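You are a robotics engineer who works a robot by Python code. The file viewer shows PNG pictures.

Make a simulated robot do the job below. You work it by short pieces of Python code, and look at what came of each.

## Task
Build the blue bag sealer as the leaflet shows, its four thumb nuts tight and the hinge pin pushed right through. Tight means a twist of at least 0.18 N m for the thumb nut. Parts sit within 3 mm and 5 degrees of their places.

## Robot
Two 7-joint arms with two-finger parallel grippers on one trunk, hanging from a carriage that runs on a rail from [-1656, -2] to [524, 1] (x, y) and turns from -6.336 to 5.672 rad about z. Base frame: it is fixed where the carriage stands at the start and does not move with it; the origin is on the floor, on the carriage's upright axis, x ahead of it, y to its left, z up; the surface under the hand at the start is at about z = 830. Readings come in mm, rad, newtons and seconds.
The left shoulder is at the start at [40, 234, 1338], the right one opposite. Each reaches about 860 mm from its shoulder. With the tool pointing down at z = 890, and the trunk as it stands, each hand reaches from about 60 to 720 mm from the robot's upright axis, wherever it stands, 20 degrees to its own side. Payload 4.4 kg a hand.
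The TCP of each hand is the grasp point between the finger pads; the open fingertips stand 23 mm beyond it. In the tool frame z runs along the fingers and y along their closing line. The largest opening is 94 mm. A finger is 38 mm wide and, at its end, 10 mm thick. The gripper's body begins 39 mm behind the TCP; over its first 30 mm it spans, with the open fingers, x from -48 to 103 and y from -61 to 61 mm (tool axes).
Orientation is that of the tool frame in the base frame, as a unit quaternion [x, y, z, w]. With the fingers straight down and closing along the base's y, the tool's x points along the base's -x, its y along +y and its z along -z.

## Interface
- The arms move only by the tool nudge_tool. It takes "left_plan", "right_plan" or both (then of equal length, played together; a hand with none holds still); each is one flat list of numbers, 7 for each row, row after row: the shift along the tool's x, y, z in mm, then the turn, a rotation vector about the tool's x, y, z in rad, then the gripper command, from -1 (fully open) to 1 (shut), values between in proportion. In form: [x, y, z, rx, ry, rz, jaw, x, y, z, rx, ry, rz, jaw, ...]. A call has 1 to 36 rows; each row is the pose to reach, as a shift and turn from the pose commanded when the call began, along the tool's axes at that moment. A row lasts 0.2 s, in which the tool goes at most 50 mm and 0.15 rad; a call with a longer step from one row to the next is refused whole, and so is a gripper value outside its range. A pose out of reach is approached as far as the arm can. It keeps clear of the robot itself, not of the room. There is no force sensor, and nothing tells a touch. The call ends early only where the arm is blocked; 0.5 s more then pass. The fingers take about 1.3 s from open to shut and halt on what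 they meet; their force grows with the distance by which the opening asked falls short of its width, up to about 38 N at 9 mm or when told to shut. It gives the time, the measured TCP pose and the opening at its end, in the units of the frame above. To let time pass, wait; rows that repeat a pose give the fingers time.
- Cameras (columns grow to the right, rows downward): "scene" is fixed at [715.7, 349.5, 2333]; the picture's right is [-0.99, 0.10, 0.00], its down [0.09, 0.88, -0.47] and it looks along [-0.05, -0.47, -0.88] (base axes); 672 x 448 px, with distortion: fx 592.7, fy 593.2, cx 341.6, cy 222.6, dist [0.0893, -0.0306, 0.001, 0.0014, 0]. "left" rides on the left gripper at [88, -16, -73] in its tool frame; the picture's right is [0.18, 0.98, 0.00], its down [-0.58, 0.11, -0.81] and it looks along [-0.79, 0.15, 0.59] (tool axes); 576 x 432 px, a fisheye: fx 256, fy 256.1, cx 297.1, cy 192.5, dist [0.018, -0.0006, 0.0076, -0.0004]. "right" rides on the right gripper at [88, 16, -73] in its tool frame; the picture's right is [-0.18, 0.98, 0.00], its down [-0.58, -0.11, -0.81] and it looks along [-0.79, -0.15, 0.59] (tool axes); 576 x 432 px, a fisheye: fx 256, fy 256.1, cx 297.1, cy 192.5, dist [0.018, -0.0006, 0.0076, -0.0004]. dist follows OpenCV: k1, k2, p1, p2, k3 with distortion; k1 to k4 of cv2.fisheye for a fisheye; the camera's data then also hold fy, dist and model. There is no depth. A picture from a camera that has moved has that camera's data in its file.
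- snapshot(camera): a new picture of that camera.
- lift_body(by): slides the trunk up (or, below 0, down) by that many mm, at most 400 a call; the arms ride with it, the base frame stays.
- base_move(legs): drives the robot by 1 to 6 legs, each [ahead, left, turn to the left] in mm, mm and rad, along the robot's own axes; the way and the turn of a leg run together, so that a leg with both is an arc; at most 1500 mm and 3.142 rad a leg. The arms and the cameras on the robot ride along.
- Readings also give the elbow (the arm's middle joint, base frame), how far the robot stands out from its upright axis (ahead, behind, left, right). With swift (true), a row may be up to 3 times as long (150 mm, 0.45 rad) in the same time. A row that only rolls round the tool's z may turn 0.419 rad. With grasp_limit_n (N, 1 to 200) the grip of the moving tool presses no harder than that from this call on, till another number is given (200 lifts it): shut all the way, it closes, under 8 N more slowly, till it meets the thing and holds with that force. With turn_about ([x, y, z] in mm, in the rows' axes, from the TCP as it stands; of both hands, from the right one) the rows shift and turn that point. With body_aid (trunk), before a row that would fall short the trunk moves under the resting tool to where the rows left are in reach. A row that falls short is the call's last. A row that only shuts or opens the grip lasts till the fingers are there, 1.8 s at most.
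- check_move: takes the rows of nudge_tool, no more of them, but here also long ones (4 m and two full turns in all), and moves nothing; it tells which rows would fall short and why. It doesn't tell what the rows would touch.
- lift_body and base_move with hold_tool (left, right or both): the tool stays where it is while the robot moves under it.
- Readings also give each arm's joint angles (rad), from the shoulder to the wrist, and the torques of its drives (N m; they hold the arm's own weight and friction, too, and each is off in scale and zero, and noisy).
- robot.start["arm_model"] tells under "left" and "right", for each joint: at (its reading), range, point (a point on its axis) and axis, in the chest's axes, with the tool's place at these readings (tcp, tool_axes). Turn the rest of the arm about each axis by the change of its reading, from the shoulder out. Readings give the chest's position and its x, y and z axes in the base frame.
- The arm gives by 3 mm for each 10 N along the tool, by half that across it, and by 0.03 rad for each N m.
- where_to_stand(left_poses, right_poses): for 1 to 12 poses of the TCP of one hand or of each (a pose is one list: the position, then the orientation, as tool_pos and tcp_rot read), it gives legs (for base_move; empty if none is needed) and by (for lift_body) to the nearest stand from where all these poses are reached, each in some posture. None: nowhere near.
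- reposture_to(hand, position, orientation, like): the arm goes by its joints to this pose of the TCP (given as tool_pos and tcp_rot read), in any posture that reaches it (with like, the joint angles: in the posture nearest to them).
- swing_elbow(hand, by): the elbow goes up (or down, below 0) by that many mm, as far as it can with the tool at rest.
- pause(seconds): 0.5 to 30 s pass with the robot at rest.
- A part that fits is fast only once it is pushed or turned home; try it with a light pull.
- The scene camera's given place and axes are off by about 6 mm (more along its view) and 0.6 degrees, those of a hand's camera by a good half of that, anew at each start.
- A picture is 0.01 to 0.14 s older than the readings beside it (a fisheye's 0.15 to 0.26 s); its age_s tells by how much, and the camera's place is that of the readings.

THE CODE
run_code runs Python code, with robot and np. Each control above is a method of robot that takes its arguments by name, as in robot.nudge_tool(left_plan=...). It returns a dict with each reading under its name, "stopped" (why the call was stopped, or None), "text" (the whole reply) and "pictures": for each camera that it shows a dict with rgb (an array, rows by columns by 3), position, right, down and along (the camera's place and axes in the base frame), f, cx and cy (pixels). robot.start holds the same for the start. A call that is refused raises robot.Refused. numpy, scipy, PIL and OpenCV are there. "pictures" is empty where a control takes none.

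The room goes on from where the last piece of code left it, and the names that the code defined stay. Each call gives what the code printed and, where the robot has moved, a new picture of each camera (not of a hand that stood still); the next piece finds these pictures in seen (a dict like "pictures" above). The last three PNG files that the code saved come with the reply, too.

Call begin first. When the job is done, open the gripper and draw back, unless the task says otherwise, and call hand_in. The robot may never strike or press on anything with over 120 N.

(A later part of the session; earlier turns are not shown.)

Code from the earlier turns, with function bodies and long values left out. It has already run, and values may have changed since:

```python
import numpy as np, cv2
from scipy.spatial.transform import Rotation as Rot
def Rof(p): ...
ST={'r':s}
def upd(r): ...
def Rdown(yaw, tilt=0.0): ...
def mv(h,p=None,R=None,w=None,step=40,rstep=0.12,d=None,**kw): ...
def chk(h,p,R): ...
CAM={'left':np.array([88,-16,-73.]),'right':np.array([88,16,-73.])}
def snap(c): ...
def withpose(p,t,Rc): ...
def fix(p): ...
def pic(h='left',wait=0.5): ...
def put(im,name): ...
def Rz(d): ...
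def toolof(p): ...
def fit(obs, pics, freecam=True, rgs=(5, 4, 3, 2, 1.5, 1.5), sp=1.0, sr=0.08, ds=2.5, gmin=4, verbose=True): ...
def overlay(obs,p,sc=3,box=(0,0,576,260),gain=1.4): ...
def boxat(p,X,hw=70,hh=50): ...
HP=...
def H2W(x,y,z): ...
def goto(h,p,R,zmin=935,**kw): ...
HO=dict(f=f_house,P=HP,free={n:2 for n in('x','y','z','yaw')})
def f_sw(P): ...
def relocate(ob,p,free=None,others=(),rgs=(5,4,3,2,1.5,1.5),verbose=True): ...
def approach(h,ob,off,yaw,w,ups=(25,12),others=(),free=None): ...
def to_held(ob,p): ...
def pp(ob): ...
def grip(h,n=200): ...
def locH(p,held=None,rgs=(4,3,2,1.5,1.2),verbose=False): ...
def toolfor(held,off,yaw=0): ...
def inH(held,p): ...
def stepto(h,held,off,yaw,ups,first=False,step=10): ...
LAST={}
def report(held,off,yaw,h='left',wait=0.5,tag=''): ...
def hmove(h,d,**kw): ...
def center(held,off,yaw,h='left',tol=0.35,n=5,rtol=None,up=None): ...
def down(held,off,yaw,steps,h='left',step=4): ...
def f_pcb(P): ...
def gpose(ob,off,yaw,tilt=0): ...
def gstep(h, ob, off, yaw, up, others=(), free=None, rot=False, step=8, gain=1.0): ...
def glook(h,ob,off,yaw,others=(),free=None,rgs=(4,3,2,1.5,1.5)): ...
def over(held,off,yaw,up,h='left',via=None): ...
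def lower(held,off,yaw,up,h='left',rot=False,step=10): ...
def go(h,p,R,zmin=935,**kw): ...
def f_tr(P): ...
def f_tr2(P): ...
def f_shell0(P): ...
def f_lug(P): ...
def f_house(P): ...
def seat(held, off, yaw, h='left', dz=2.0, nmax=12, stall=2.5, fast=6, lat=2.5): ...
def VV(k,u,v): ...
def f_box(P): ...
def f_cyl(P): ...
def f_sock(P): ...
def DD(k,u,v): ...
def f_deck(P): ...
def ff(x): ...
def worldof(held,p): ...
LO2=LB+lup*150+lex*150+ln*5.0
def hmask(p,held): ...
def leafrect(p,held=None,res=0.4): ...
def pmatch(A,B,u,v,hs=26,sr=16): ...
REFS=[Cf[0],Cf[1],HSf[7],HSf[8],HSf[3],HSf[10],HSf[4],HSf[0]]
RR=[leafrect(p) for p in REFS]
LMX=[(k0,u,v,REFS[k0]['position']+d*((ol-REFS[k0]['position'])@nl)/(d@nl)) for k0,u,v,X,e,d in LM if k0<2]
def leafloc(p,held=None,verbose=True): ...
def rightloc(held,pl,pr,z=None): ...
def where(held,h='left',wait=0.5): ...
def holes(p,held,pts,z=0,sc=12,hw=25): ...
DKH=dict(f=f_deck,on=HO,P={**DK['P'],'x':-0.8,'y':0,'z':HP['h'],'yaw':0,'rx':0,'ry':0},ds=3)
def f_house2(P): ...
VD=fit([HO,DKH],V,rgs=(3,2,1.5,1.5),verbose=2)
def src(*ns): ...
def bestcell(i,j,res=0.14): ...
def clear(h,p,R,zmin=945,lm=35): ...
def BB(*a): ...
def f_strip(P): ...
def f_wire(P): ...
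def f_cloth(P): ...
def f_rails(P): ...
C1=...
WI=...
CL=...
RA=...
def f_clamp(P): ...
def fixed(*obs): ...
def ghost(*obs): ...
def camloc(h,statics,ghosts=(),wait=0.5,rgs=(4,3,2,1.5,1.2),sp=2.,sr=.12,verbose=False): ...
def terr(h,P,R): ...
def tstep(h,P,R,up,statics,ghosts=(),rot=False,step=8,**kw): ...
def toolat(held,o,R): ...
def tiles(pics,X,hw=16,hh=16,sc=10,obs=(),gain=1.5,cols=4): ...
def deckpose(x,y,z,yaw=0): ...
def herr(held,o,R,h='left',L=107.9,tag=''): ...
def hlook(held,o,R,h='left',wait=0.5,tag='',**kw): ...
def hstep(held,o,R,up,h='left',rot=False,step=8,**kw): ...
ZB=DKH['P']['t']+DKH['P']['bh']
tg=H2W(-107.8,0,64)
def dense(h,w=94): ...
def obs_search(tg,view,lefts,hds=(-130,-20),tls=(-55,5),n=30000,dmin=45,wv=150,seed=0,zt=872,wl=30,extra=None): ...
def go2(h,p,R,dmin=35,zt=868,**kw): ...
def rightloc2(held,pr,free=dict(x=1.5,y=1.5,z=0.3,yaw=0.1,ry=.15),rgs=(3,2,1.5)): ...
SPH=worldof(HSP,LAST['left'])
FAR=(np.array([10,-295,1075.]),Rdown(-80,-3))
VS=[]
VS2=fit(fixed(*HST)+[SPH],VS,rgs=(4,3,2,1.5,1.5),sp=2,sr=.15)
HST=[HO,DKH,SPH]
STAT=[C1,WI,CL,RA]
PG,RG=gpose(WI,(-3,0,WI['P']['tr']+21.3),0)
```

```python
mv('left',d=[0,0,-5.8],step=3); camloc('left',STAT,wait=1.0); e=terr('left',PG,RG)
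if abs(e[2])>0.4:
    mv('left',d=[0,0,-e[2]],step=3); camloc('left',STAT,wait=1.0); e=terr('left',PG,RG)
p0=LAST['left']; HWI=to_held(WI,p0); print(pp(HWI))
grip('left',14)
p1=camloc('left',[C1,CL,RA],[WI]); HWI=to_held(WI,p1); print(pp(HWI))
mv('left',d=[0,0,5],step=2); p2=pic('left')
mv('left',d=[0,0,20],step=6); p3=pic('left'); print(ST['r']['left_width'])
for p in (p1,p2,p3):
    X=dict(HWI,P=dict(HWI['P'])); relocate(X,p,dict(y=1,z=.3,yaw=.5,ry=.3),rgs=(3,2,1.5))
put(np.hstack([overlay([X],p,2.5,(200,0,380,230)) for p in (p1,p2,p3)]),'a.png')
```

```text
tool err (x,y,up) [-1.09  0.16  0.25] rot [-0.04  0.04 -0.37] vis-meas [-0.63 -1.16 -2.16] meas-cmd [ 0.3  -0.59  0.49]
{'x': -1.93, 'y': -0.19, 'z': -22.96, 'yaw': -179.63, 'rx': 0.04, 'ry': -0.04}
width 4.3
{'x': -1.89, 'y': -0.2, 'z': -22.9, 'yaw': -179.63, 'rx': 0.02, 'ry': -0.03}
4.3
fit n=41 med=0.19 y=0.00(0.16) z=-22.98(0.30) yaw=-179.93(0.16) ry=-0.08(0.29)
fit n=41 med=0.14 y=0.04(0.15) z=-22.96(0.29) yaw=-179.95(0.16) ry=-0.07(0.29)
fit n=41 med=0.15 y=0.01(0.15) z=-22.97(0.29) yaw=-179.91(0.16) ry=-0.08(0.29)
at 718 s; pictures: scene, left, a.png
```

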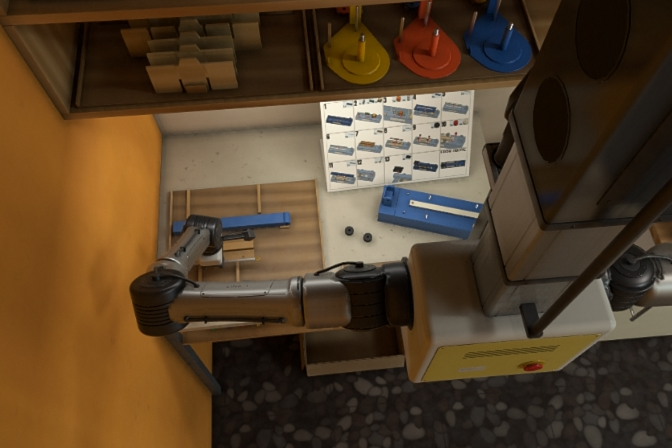

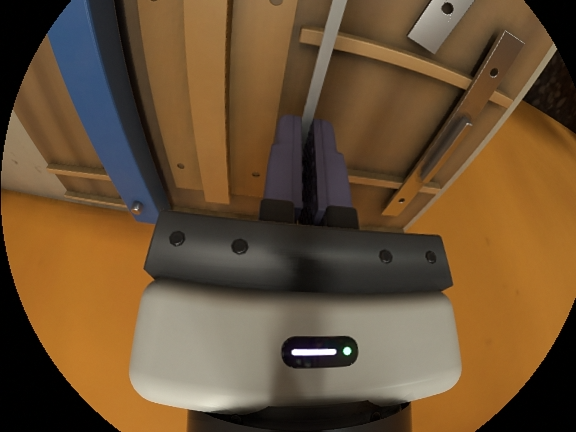

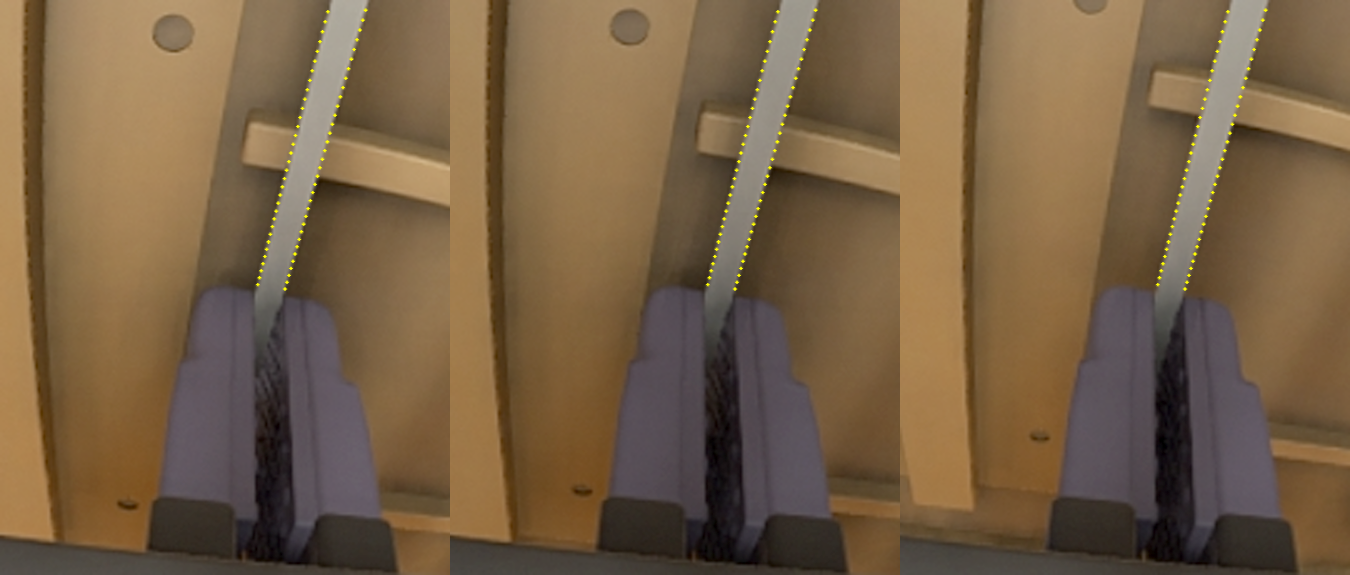

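```python
HWI['P'].update(y=0.02,z=-22.95,yaw=-179.95,rx=0,ry=-0.05)
def f_posts(P): return [('cyl',(s*P['px'],0,0),'z',P['pr'],P['ph'],'v') for s in(-1,1)]+[('circ',(s*P['px'],0,0),'z',P['pr']) for s in(-1,1)][:0]
PO=dict(f=f_posts,on=HO,ds=0.7,P=dict(x=-0.14,y=-0.44,z=61.4,yaw=0.18,px=107.8,pr=1.8,ph=3.5),free=dict(x=1,y=1,yaw=.5,px=.5,pr=.3))
fit([PO]+ghost(SPH),VS2+VD,freecam=False,rgs=(2.5,2,1.5,1.5))
put(np.vstack([tiles(VS2[:2]+VD[1:3],H2W(-107.8,0,62),14,14,10,[PO]),tiles(VS2[2:]+VD[1:3],H2W(107.8,0,62),14,14,10,[PO])]),'a.png')
oT,RT=deckpose(0,0,ZB+2.2)
mv('left',d=[0,0,75],step=25)
go('left',(700,-340,1010),Rdown(-8))
P,R=toolat(HWI,oT+[0,0,40],RT)
go('left',P+[60,0,45],R); go('left',P,R,zmin=920)
hlook(HWI,oT,RT,verbose=True)
X=dict(HWI,P=dict(HWI['P'])); relocate(X,LAST['left'],dict(y=1,z=.3,yaw=.5,ry=.3),rgs=(3,2,1.5))
put(overlay(HST+[HWI],LAST['left'],3,(100,0,500,230)),'b.png')
```

```text
fit n=118 med=0.16 x=-0.36(0.10) y=-0.53(0.09) yaw=0.30(0.05) px=107.81(0.10) pr=1.93(0.05)
fit n=194 med=0.12 
 pos [-1.63  0.31 41.91] rot [ 0.2   0.1  -0.13] y at -/+ end [0.55 0.07] vis-cmd [-1.43  0.72  1.92] w 4.3
fit n=41 med=0.16 y=0.11(0.16) z=-22.94(0.30) yaw=-179.99(0.18) ry=-0.04(0.30)
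at 725 s; pictures: scene, left, a.png, b.png
```

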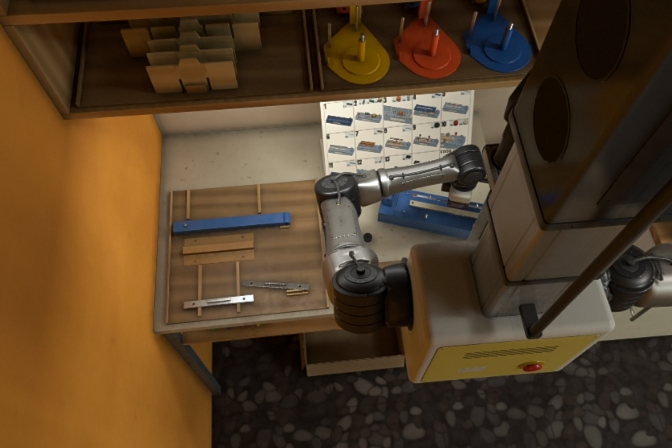

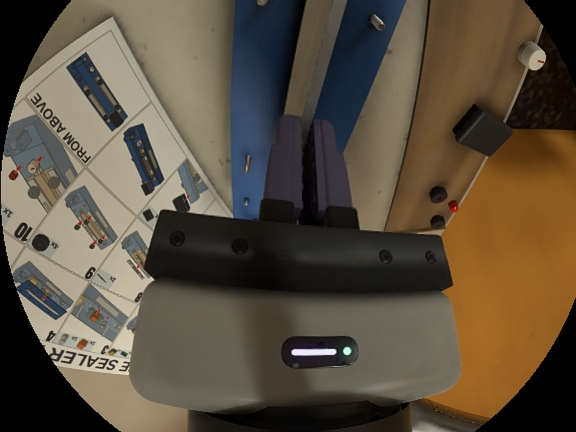

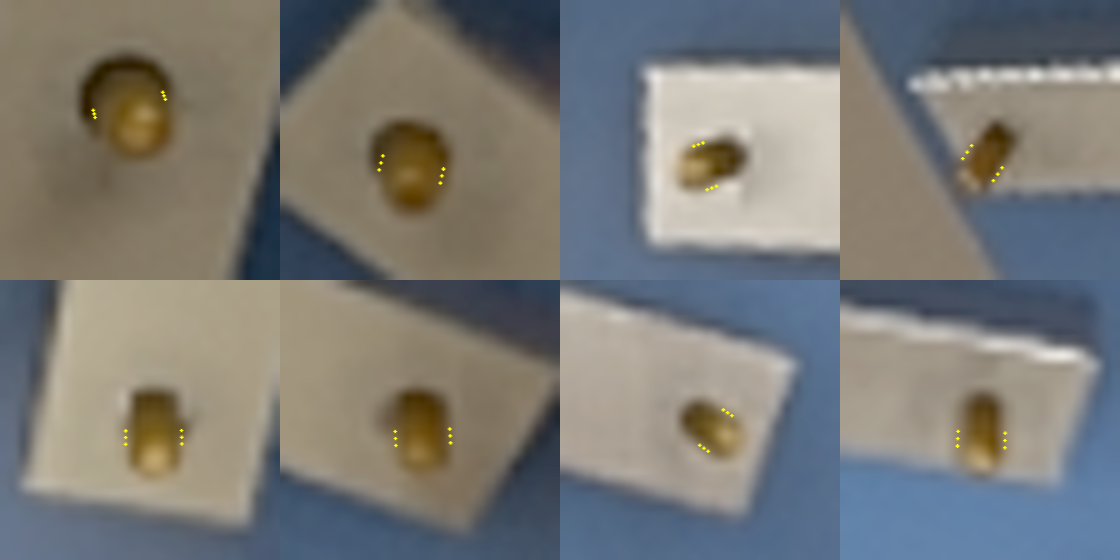

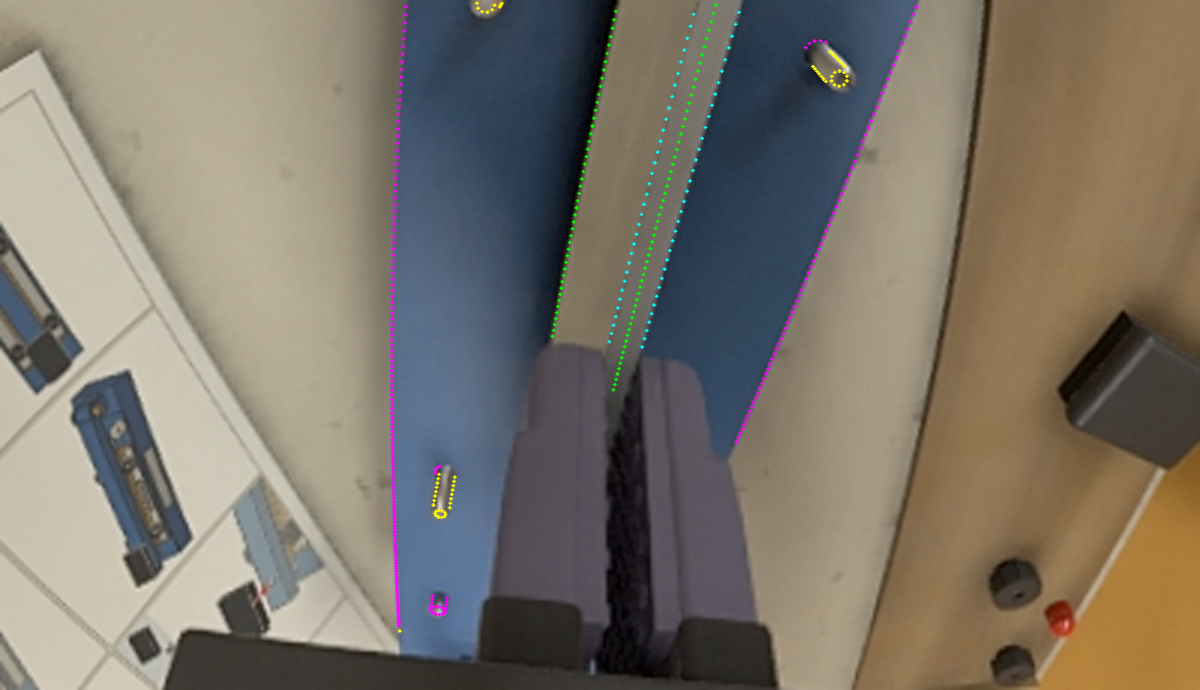

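```python
def f_wire(P):
    t=P['t']; pr=[('box',-P['hx']+6.5,P['hx']-6.5,-P['b'],P['b'],0,P['tr'],'t')]
    for s in(-1,1): pr+=[('cyl',(s*P['hx'],0,0),'z',P['er'],t,'t'),('circ',(s*P['hx'],0,t),'z',P['hr'])]
    return pr
HWI['f']=f_wire
def Hpose(x,y,z,yaw=0): return H2W(x,y,z),Rz(HP['yaw']+yaw)
oT,RT=Hpose(-0.3,-0.5,61.2,0.26)
hlook(HWI,oT,RT); hstep(HWI,oT,RT,22,rot=True); hstep(HWI,oT,RT,12)
Pl,Rl=toolat(HWI,oT,RT)
res=obs_search(tg,Rz(HP['yaw'])@np.array([0.6,-0.7,-0.8]),[(Pl,Rl),(Pl+[0,0,20],Rl),(Pl+[0,0,40],Rl)],hds=(-75,0),tls=(-35,5),wv=200,dmin=36,wl=10)
for sc,hd,tl,P,D,an in res: print(round(sc),round(hd),round(tl),P,P+Rdown(hd,tl)@CAM['right'],round(D),round(an),chk('right',P,Rdown(hd,tl))[:30])
```

```text
pos [-1.72  0.36 41.88] rot [ 0.19  0.07 -0.17] y at -/+ end [0.68 0.04] vis-cmd [-1.69  0.8   1.89] w 4.3
to22 pos [ 2.   -0.46 21.73] rot [ 0.21  0.11 -0.1 ] y at -/+ end [-0.28 -0.64] vis-cmd [ 0.08 -0.36  1.62] w 4.3
to12 pos [-0.72  0.2  12.72] rot [ 0.18  0.09 -0.16] y at -/+ end [ 0.5  -0.11] vis-cmd [-0.52 -0.02  2.35] w 4.3
288 -57 -33 [ 185.73 -287.23 1025.79] [ 137.82 -183.08 1039.4 ] 260 8 right hand would fall short: r
290 -75 -34 [ 116.4  -328.26 1019.34] [ 102.05 -214.19 1029.87] 246 13 right hand would fall short: r
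296 -71 -31 [ 112.06 -346.45  971.21] [  90.19 -234.38  988.3 ] 218 22 every row is in reach
301 -35 -34 [ 171.29 -303.44 1009.45] [  88.   -224.43 1021.62] 241 17 right hand would fall short: r
303 -72 -25 [ 109.32 -337.68 1021.72] [  90.04 -227.71 1051.12] 255 14 every row is in reach
303 -70 -32 [ 112.51 -328.48  995.16] [  89.76 -216.35 1010.64] 241 18 right hand would fall short: r
304 -44 -35 [ 169.49 -295.44  991.28] [  99.14 -204.39 1000.74] 240 18 right hand would fall short: r
304 -49 -31 [ 164.29 -291.64 1005.52] [ 102.08 -195.81 1022.12] 255 14 right hand would fall short: r
at 728 s; pictures: scene, left
```

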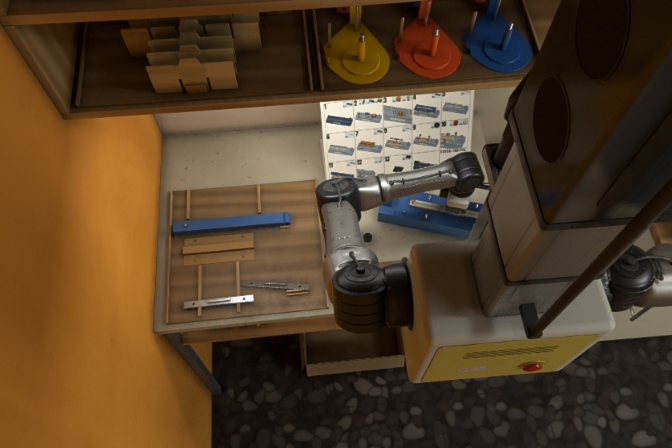

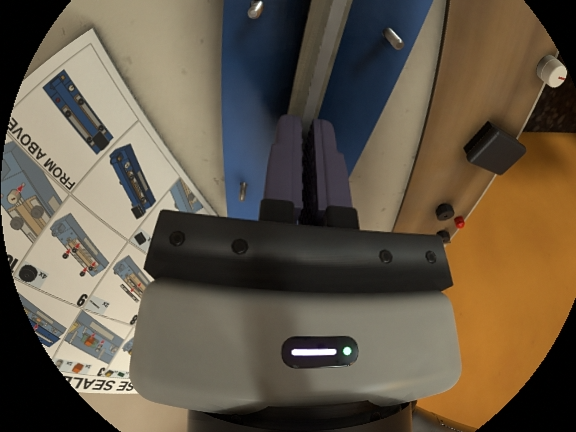

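```python
OB3=(np.array([140,-322,955.]),Rdown(-48,-28))
go2('right',(90,-295,990),Rdown(-55,-20)); go2('right',*OB3)
pr=pic('right'); q,W,W2=rightloc2(HWI,pr)
put(np.hstack([overlay(HST+[W],q,8,boxat(q,tg,40,30)),overlay([],q,8,boxat(q,tg,40,30))]),'a.png')
```

```text
min dist 76
min dist 35
  left says {'x': -1.02, 'y': -0.31, 'z': 73.92, 'yaw': 0.1, 'rx': 0.18, 'ry': 0.1}
  right says {'x': -1.37, 'y': -0.93, 'z': 73.93, 'yaw': 0.08, 'rx': 0.18, 'ry': 0.03}
at 731 s; pictures: scene, right, a.png
```

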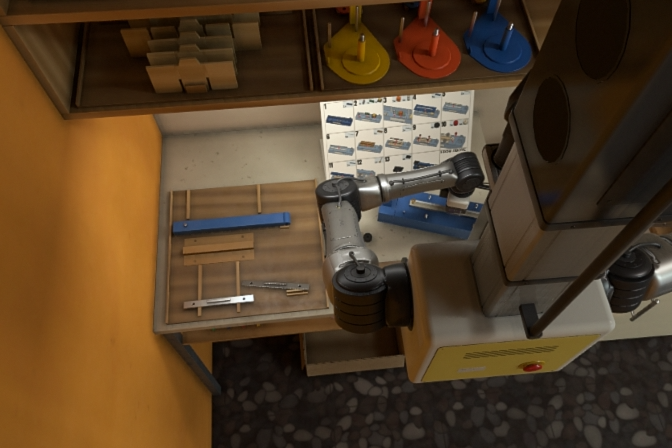

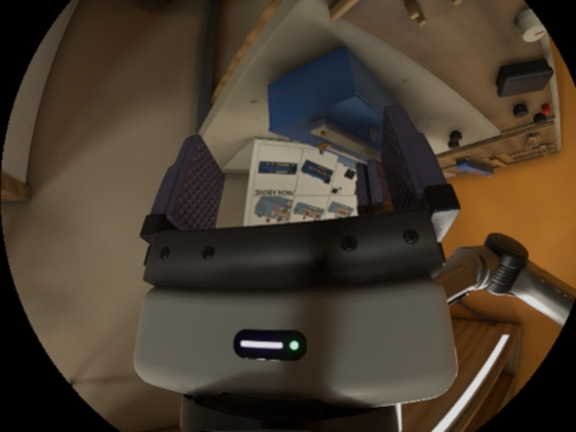

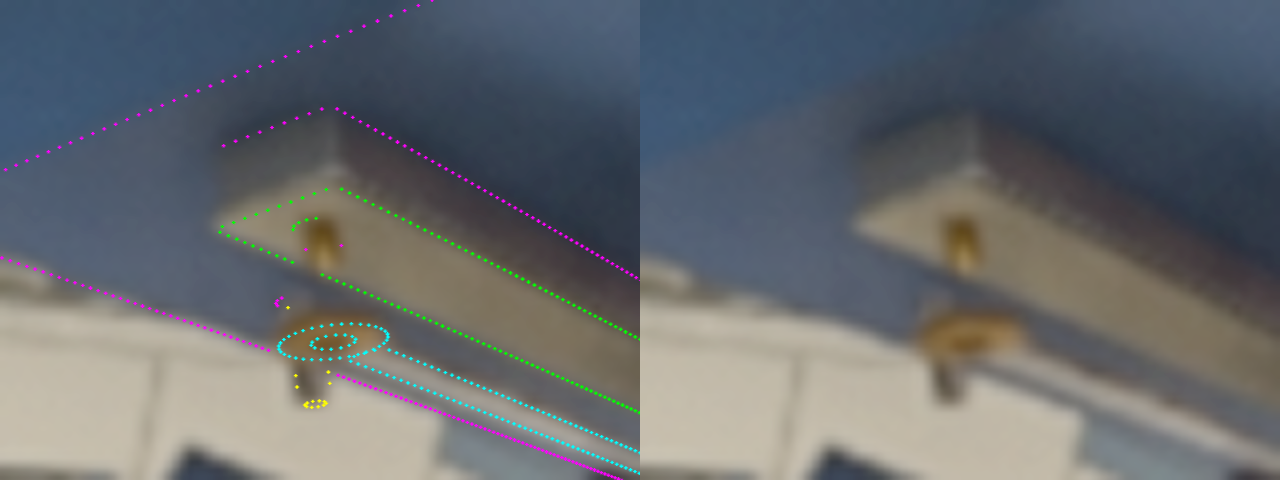

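```python
e,rr=hstep(HWI,oT,RT,7.5,step=4)
ims=[]
for i in range(3):
    if np.hypot(e[0],e[1])<0.5: break
    hmove('left',[-e[0]*.7,-e[1]*.7,0]); e,rr=hlook(HWI,oT,RT)
def rview(X,hw=40,hh=22,sc=6): q=fix(snap('right')); return overlay([],q,sc,boxat(q,X,hw,hh))
ims.append(rview(tg))
for dz in (2.5,2,1.5):
    if np.hypot(e[0],e[1])>0.9: break
    mv('left',d=[0,0,-dz],step=2); e,rr=hlook(HWI,oT,RT); ims.append(rview(tg))
put(np.vstack(ims),'a.png')
```

```text
to7.5 pos [ 0.5  -0.49  6.93] rot [ 0.2   0.12 -0.15] y at -/+ end [-0.21 -0.77] vis-cmd [-0.18 -0.73  1.78] w 4.3
 pos [ 0.41 -0.51  7.03] rot [ 0.19  0.13 -0.14] y at -/+ end [-0.24 -0.77] vis-cmd [-0.05 -1.15  1.88] w 4.3
 pos [ 0.44 -0.52  7.03] rot [ 0.19  0.12 -0.14] y at -/+ end [-0.26 -0.77] vis-cmd [ 0.14 -1.59  1.88] w 4.3
 pos [0.3  0.46 6.92] rot [ 0.25  0.1  -0.13] y at -/+ end [0.7  0.21] vis-cmd [ 0.47 -1.09  1.77] w 4.3
 pos [0.26 0.42 4.56] rot [ 0.25  0.1  -0.12] y at -/+ end [0.65 0.18] vis-cmd [ 0.43 -1.12  1.91] w 4.3
 pos [-0.61  0.16  2.51] rot [ 0.21  0.05 -0.09] y at -/+ end [ 0.33 -0.01] vis-cmd [-0.49 -1.06  1.86] w 4.3
 pos [-0.58  0.11  1.16] rot [ 0.23  0.02 -0.1 ] y at -/+ end [ 0.29 -0.08] vis-cmd [-0.5  -1.13  2.  ] w 4.3
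at 738 s; pictures: scene, left, a.png
```

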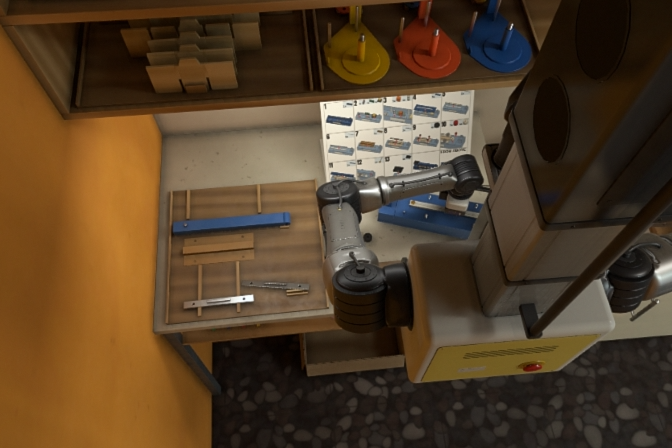

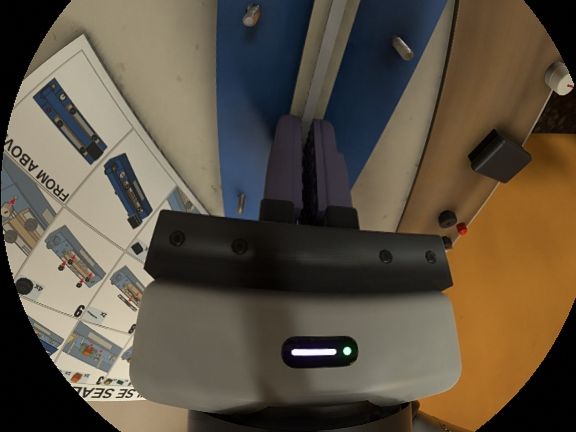

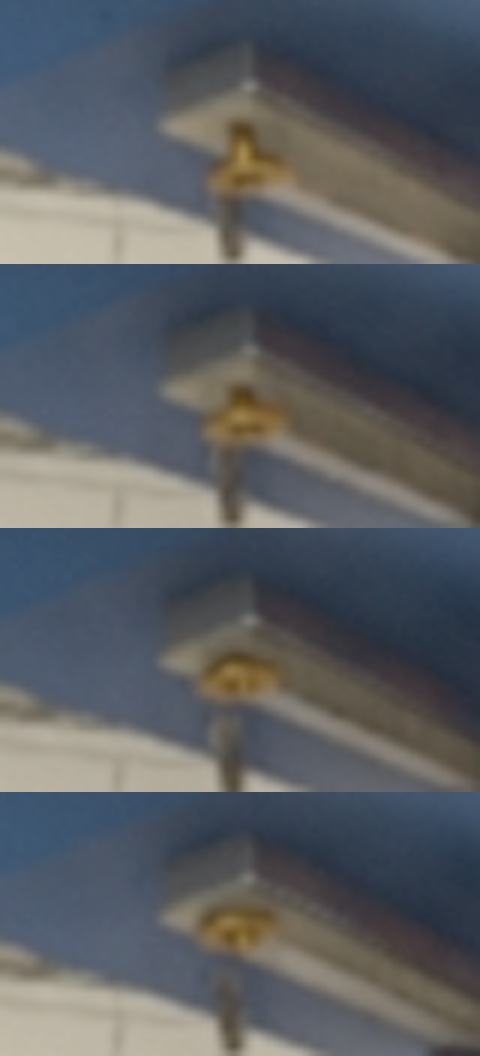

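```python
WIH=worldof(HWI,LAST['left']); WIH['P'].update(z=61.2,rx=0,ry=0)
mv('left',w=14); upd(robot.pause(seconds=0.6)); im0=rview(tg)
mv('left',d=[0,0,30],step=8)
go2('right',(90,-295,990),Rdown(-55,-20),dmin=25); go2('right',*FAR)
mv('left',w=70)
VS=[]
for P,hd in [(H2W(-50,0,130),-18.5),(H2W(-85,10,126),-75),(H2W(100,0,138),-18.5),(H2W(95,10,138),-95)]:
    if goto('left',P,Rdown(hd),zmin=915): VS.append(pic('left'))
WIH['free']=dict(x=1,y=1,z=1,yaw=.5,ry=.3); SPH['free']=dict(x=.5,y=.5,yaw=.2)
VS2=fit(fixed(HO,DKH)+[SPH,WIH],VS,rgs=(4,3,2,1.5,1.5),sp=2,sr=.15)
put(np.vstack([tiles(VS2[:2],H2W(-107.8,0,62),24,24,8,[WIH],cols=2),tiles(VS2[2:],H2W(107.8,0,62),24,24,8,[WIH],cols=2)]),'a.png')
```

```text
min dist 49
min dist 80
fit n=2658 med=0.21 x=-1.01(0.15) y=-1.07(0.04) yaw=0.13(0.03) x=-0.07(0.10) y=-0.36(0.05) z=61.14(0.10) yaw=-0.07(0.03) ry=0.21(0.07)
at 755 s; pictures: scene, right, left, a.png
```

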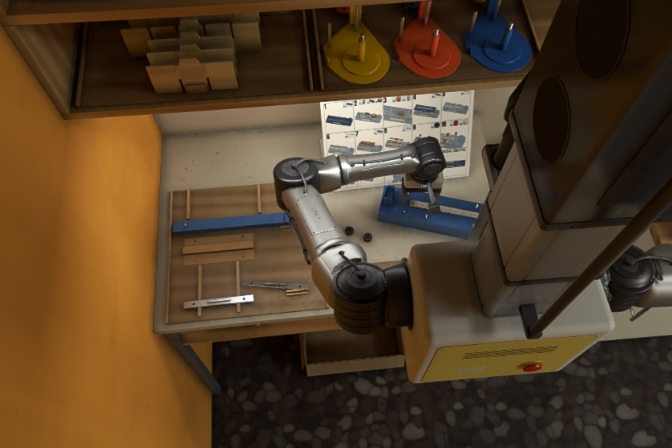

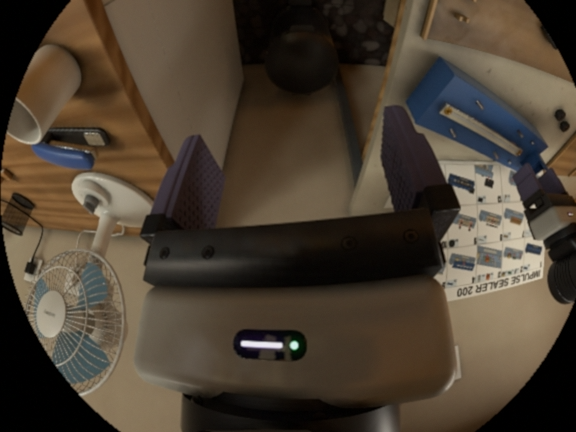

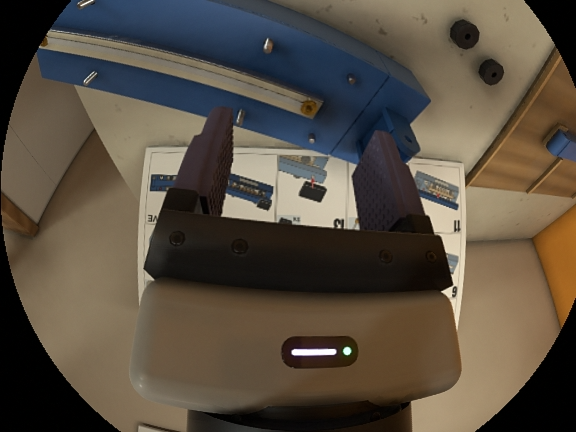

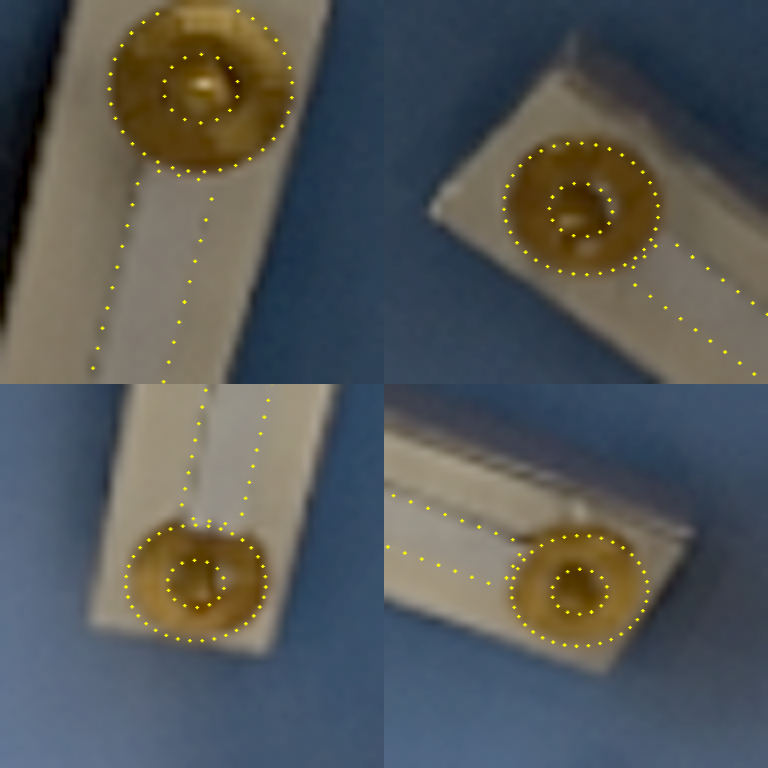

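```python
SPH['free']={}; WIH['free']={}; HST=[HO,DKH]+ghost(SPH,WIH)
def camloc(h,statics,ghosts=(),wait=0.5,rgs=(4,3,2,1.5,1.2),sp=2.,sr=.12,verbose=False):
    p=pic(h,wait); q=fit(fixed(*statics)+ghost(*ghosts),[p],freecam=True,rgs=rgs,sp=sp,sr=sr,verbose=verbose)[0]; LAST[h]=q; return q
go('left',(600,-360,1020),Rdown(-40),zmin=930); mv('left',w=36)
STAT=[C1,CL,RA]
PG,RG=gpose(CL,(-7,0,1+2+24),0); print(PG)
go('left',PG+[-60,0,95],RG,zmin=900); go('left',PG+[0,0,42],RG,zmin=870)
camloc('left',STAT); terr('left',PG,RG)
tstep('left',PG,RG,22,STAT,rot=True); tstep('left',PG,RG,11,STAT,step=6)
put(overlay(STAT,LAST['left'],3,(120,0,480,230)),'a.png')
```

```text
[ 958.08 -394.1   861.93]
tool err (x,y,up) [ 0.51  1.43 41.34] rot [ 0.26  0.03 -0.24] vis-meas [ 0.37  0.17 -0.63] meas-cmd [-0.88 -1.6  -0.03]
tool err (x,y,up) [-0.3   0.03 21.13] rot [0.12 0.06 0.06] vis-meas [ 1.28  0.57 -2.04] meas-cmd [-1.49 -2.02  0.52]
tool err (x,y,up) [-0.4   0.94 11.06] rot [ 0.08 -0.02  0.05] vis-meas [ 0.18  1.46 -0.72] meas-cmd [ 0.02 -3.85 -0.76]
at 766 s; pictures: scene, left, a.png
```

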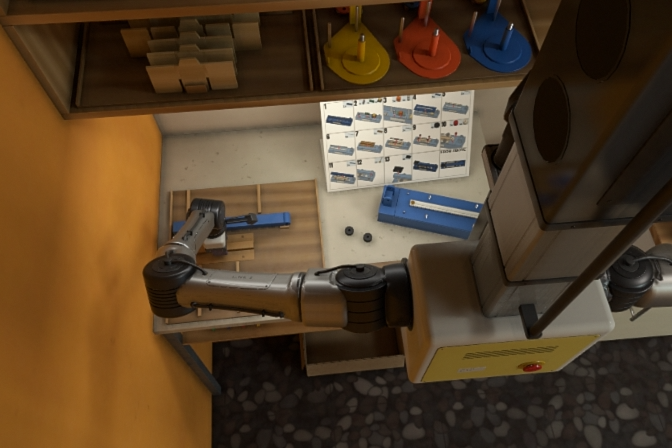

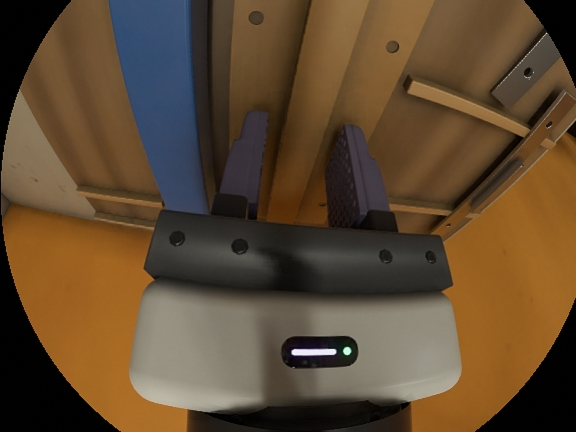

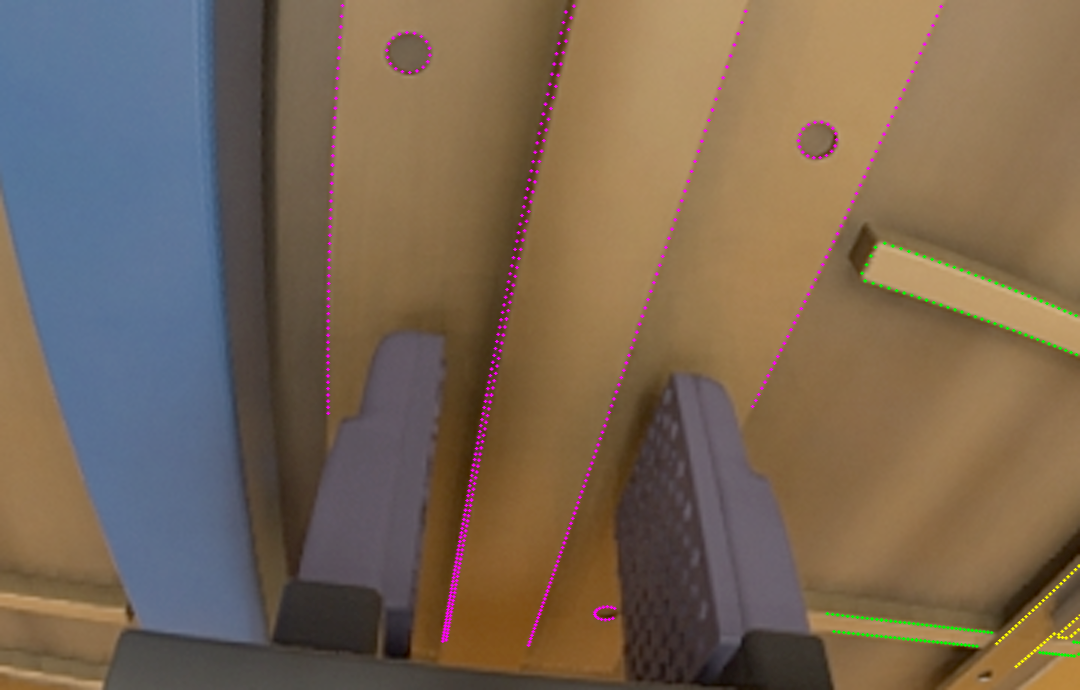

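```python
tstep('left',PG,RG,4,STAT,step=4)
e=terr('left',PG,RG); mv('left',d=[0,0,-e[2]+0.2],step=3); camloc('left',STAT,wait=0.8); e=terr('left',PG,RG)
grip('left',18)
p1=camloc('left',[C1,RA],[CL]); HCL=to_held(CL,p1); print(pp(HCL))
mv('left',d=[0,0,6],step=3); p2=pic('left')
mv('left',d=[0,0,40],step=10); p3=pic('left'); print(ST['r']['left_width'])
for p in (p1,p2,p3):
    X=dict(HCL,P=dict(HCL['P'])); relocate(X,p,dict(x=1,y=1,z=.5,yaw=.5,rx=.5,ry=.3),rgs=(3,2,1.5))
put(overlay([X],p3,3,(120,0,480,230)),'a.png')
```

```text
tool err (x,y,up) [0.29 0.11 3.52] rot [0.04 0.03 0.04] vis-meas [-0.22 -0.71 -0.35] meas-cmd [ 0.13 -1.79 -1.6 ]
tool err (x,y,up) [0.29 0.11 3.52] rot [0.04 0.03 0.04] vis-meas [-0.22 -0.71 -0.35] meas-cmd [ 0.13 -1.79 -1.6 ]
tool err (x,y,up) [0.1  0.13 1.22] rot [0.03 0.03 0.04] vis-meas [-0.03  0.07 -1.25] meas-cmd [ 0.13 -2.59  0.32]
width 20.3
{'x': -7.29, 'y': -0.54, 'z': -28.52, 'yaw': -180.0, 'rx': 0.02, 'ry': -0.0}
20.3
fit n=177 med=0.18 x=-7.27(0.10) y=0.05(0.04) z=-28.06(0.13) yaw=-180.01(0.05) rx=0.11(0.12) ry=-0.22(0.14)
fit n=177 med=0.15 x=-7.28(0.09) y=0.07(0.04) z=-27.97(0.13) yaw=-180.00(0.04) rx=0.09(0.12) ry=-0.21(0.13)
fit n=179 med=0.17 x=-7.26(0.10) y=0.06(0.04) z=-28.02(0.13) yaw=-179.94(0.04) rx=0.11(0.12) ry=-0.08(0.13)
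at 774 s; pictures: scene, left, a.png
```

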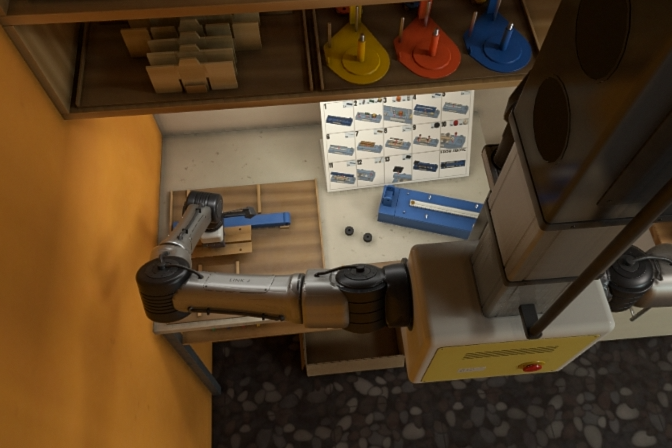

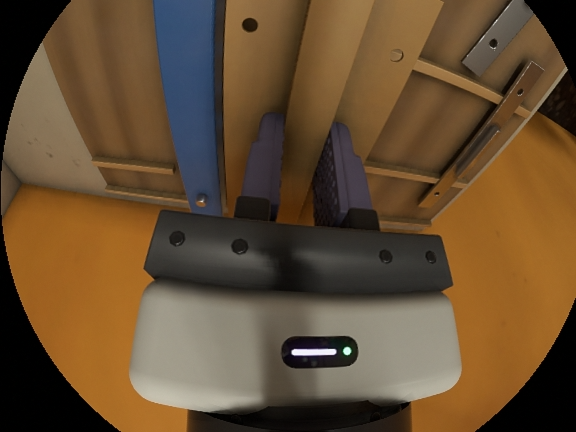

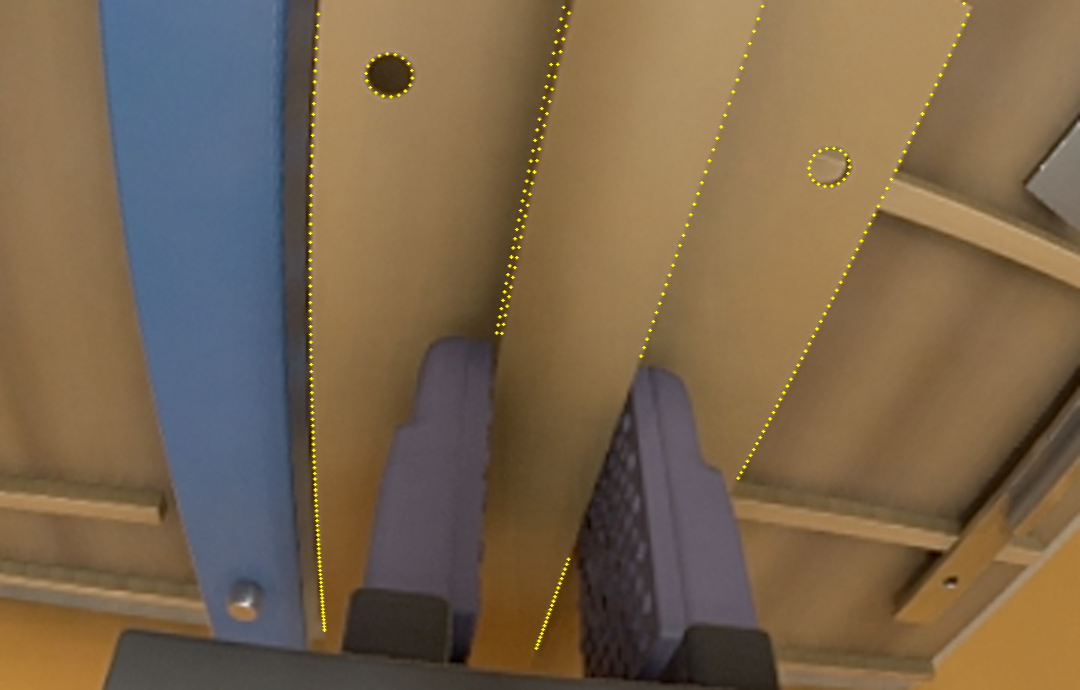

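```python
HCL['P'].update(X['P']); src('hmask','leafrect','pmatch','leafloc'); print(type(REFS),len(REFS), LO2, [ (np.round(r['position']) if isinstance(r,dict) else type(r)) for r in REFS], type(RR), type(LMX))
```

```text
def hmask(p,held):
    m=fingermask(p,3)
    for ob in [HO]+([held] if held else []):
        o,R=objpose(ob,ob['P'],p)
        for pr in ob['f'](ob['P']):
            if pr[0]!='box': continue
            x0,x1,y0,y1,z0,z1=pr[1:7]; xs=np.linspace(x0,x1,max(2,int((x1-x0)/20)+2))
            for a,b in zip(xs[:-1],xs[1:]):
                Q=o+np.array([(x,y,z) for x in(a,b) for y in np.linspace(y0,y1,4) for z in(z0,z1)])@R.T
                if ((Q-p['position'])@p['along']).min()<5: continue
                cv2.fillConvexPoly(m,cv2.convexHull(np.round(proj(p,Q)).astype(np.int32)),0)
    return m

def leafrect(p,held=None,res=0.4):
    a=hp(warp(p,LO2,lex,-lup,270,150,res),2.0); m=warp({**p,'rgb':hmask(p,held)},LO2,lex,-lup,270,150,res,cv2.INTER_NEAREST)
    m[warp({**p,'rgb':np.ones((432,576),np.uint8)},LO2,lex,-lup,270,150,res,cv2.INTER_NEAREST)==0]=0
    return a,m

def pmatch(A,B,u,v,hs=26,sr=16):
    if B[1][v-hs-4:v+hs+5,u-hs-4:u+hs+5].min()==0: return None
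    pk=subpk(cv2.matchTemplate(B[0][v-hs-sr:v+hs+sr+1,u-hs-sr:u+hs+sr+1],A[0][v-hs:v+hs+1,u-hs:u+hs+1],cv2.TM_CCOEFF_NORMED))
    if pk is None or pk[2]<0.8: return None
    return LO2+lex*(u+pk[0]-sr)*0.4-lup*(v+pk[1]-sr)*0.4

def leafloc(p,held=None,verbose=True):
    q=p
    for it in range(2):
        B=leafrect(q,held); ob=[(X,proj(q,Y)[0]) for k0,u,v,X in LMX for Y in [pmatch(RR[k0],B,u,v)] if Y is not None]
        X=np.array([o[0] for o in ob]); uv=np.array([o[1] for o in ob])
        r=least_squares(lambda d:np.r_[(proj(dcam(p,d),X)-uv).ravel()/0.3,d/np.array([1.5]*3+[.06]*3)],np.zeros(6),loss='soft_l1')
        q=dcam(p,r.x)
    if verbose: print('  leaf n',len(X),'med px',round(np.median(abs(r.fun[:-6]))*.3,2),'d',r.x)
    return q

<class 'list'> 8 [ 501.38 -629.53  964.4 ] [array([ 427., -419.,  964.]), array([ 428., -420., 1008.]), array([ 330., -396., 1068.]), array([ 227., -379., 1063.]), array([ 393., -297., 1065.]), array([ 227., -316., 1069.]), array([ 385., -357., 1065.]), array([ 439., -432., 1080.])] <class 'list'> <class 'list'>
at 774 s; pictures: none, as the robot has not moved
```

```python
for a,b in zip(VS,VS2):
    try:
        q=leafloc(a); print('   leaf-vs-house tool diff',Rz(HP['yaw']).T@(toolof(q)[0]-toolof(b)[0]),np.degrees(Rot.from_matrix(Rof(q)@Rof(b).T).as_rotvec()))
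    except Exception as e: print('fail',e)
oT,RT=Hpose(0,0,51.5,0)
mv('left',d=[0,0,70],step=25)
go('left',(700,-360,1010),Rdown(-8))
P,R=toolat(HCL,oT+[0,0,55],RT)
go('left',P+[60,0,40],R); go('left',P,R,zmin=920)
p=pic('left'); LAST['left']=p; herr(HCL,oT,RT,L=64.8,tag='kin')
LAST['left']=leafloc(p,HCL); herr(HCL,oT,RT,L=64.8,tag='leaf')
put(overlay(HST+[HCL],LAST['left'],2.5,(0,0,560,260)),'a.png')
```

```text
leaf n 91 med px 0.1 d [ 1.09  1.2  -0.41 -0.05  0.2  -0.02]
   leaf-vs-house tool diff [ 0.7   0.23 -1.47] [-0.07  0.24 -0.29]
fail operands could not be broadcast together with shapes (0,2) (0,) 
  leaf n 12 med px 0.02 d [-0.2   0.58 -0.86  0.01  0.    0.  ]
   leaf-vs-house tool diff [-0.11 -0.25 -1.05] [-0.23  0.07 -0.22]
fail operands could not be broadcast together with shapes (0,2) (0,) 
kin pos [ 2.29 -1.22 53.45] rot [ 0.06  0.23 -0.36] y at -/+ end [-0.82 -1.63] vis-cmd [ 1.9  -1.91 -1.52] w 20.3
  leaf n 87 med px 0.08 d [-0.25  0.32 -0.83 -0.01  0.09 -0.05]
leaf pos [ 1.82 -1.15 52.48] rot [ 0.02  0.31 -0.41] y at -/+ end [-0.69 -1.62] vis-cmd [ 1.52 -1.68 -2.48] w 20.3
at 781 s; pictures: scene, left, a.png
```

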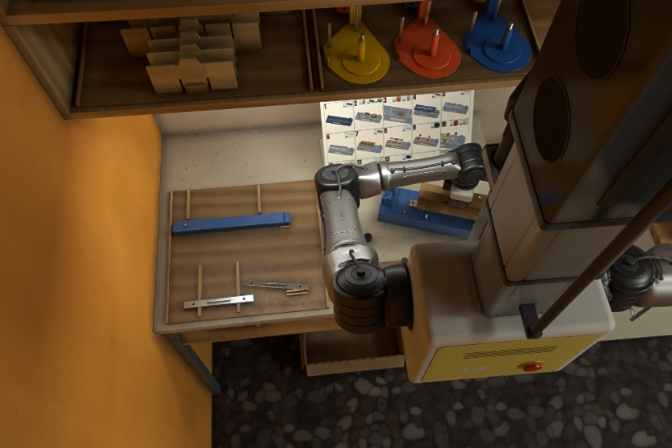

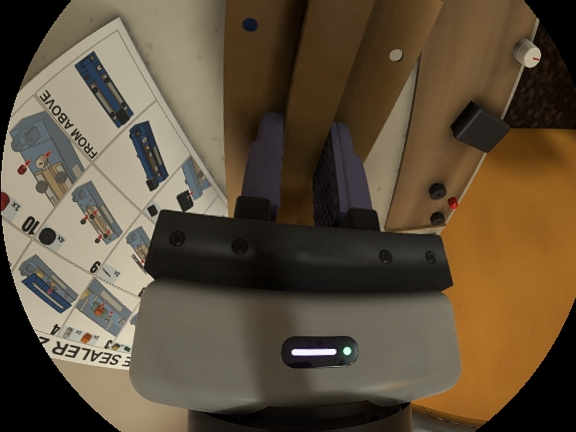

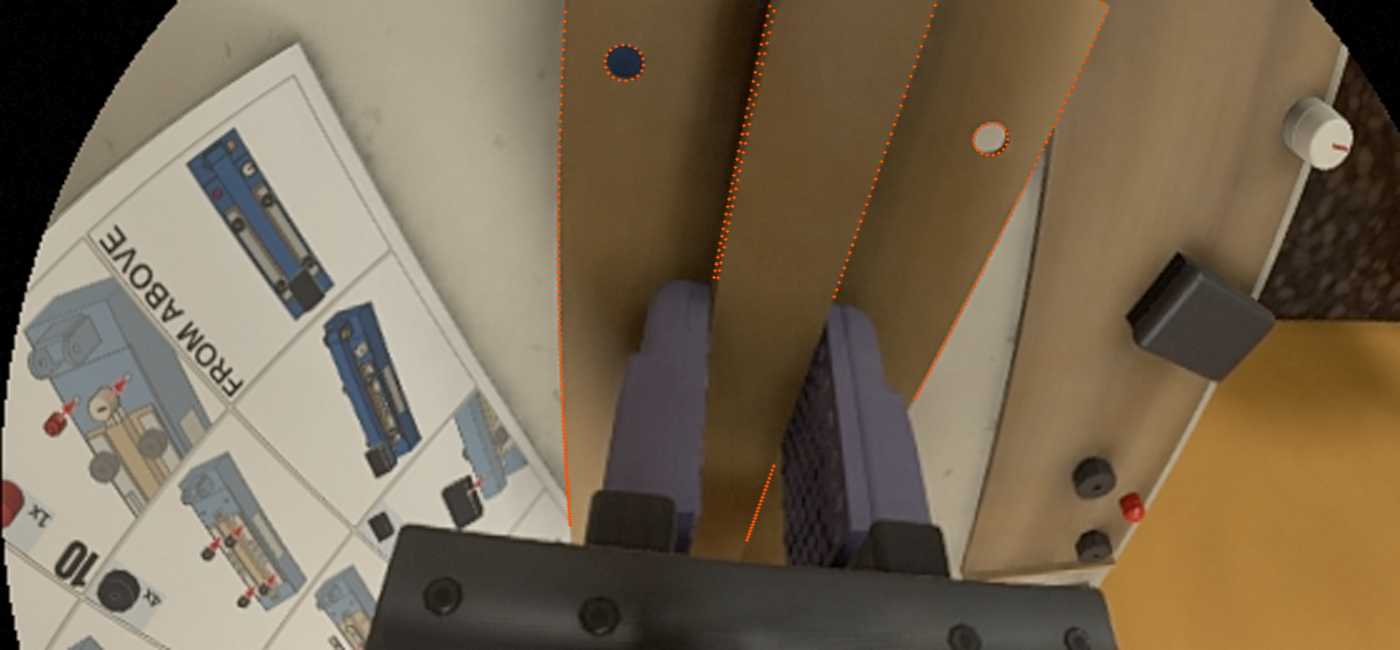

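```python
def leaffix(p,held):
    q=leafloc(p,held,False); t,Rt=toolof(q); dR=Rot.from_rotvec(np.radians([0.12,-0.17,0.25])).as_matrix()
    t2=t-Rz(HP['yaw'])@np.array([0.4,0.05,-1.3])
    return withpose(q,t2+dR@(q['position']-t),dR@Rof(q))
LOC=['leaf']; LEN=[64.8]
def hlook(held,o,R,h='left',wait=0.5,tag='',**kw):
    if LOC[0]=='leaf': LAST[h]=leaffix(pic(h,wait),held)
    else: camloc(h,HST,[held],wait,**kw)
    return herr(held,o,R,h,L=LEN[0],tag=tag)
def studview(held,p,pts,z=67.0,sc=12,hw=22):
    S_=dict(f=lambda P:[('circ',(x,y,z),'z',1.45) for x,y in pts]+[('circ',(x,y,z-1.3),'z',2.4) for x,y in pts],P=dict(HP),ds=0.8)
    return np.hstack([np.vstack([overlay([S_],p,sc,boxat(p,H2W(x,y,z),hw,18),1.8),overlay([],p,sc,boxat(p,H2W(x,y,z),hw,18),1.8)]) for x,y in pts])
hlook(HCL,oT,RT); hstep(HCL,oT,RT,32,rot=True); hstep(HCL,oT,RT,20)
put(studview(HCL,LAST['left'],[(-64.7,-30.6),(-64.7,30.6)]),'a.png')
```

```text
pos [ 1.6  -1.14 53.91] rot [ 0.18  0.16 -0.14] y at -/+ end [-0.98 -1.3 ] vis-cmd [ 1.21 -1.68 -1.07] w 20.3
to32 pos [-0.69  1.02 33.53] rot [0.32 0.11 0.39] y at -/+ end [0.58 1.46] vis-cmd [ 0.86 -0.71  0.48] w 20.3
to20 pos [-0.96  0.03 20.61] rot [0.28 0.11 0.38] y at -/+ end [-0.39  0.46] vis-cmd [-0.04 -0.56  1.1 ] w 20.3
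at 784 s; pictures: scene, left, a.png
```

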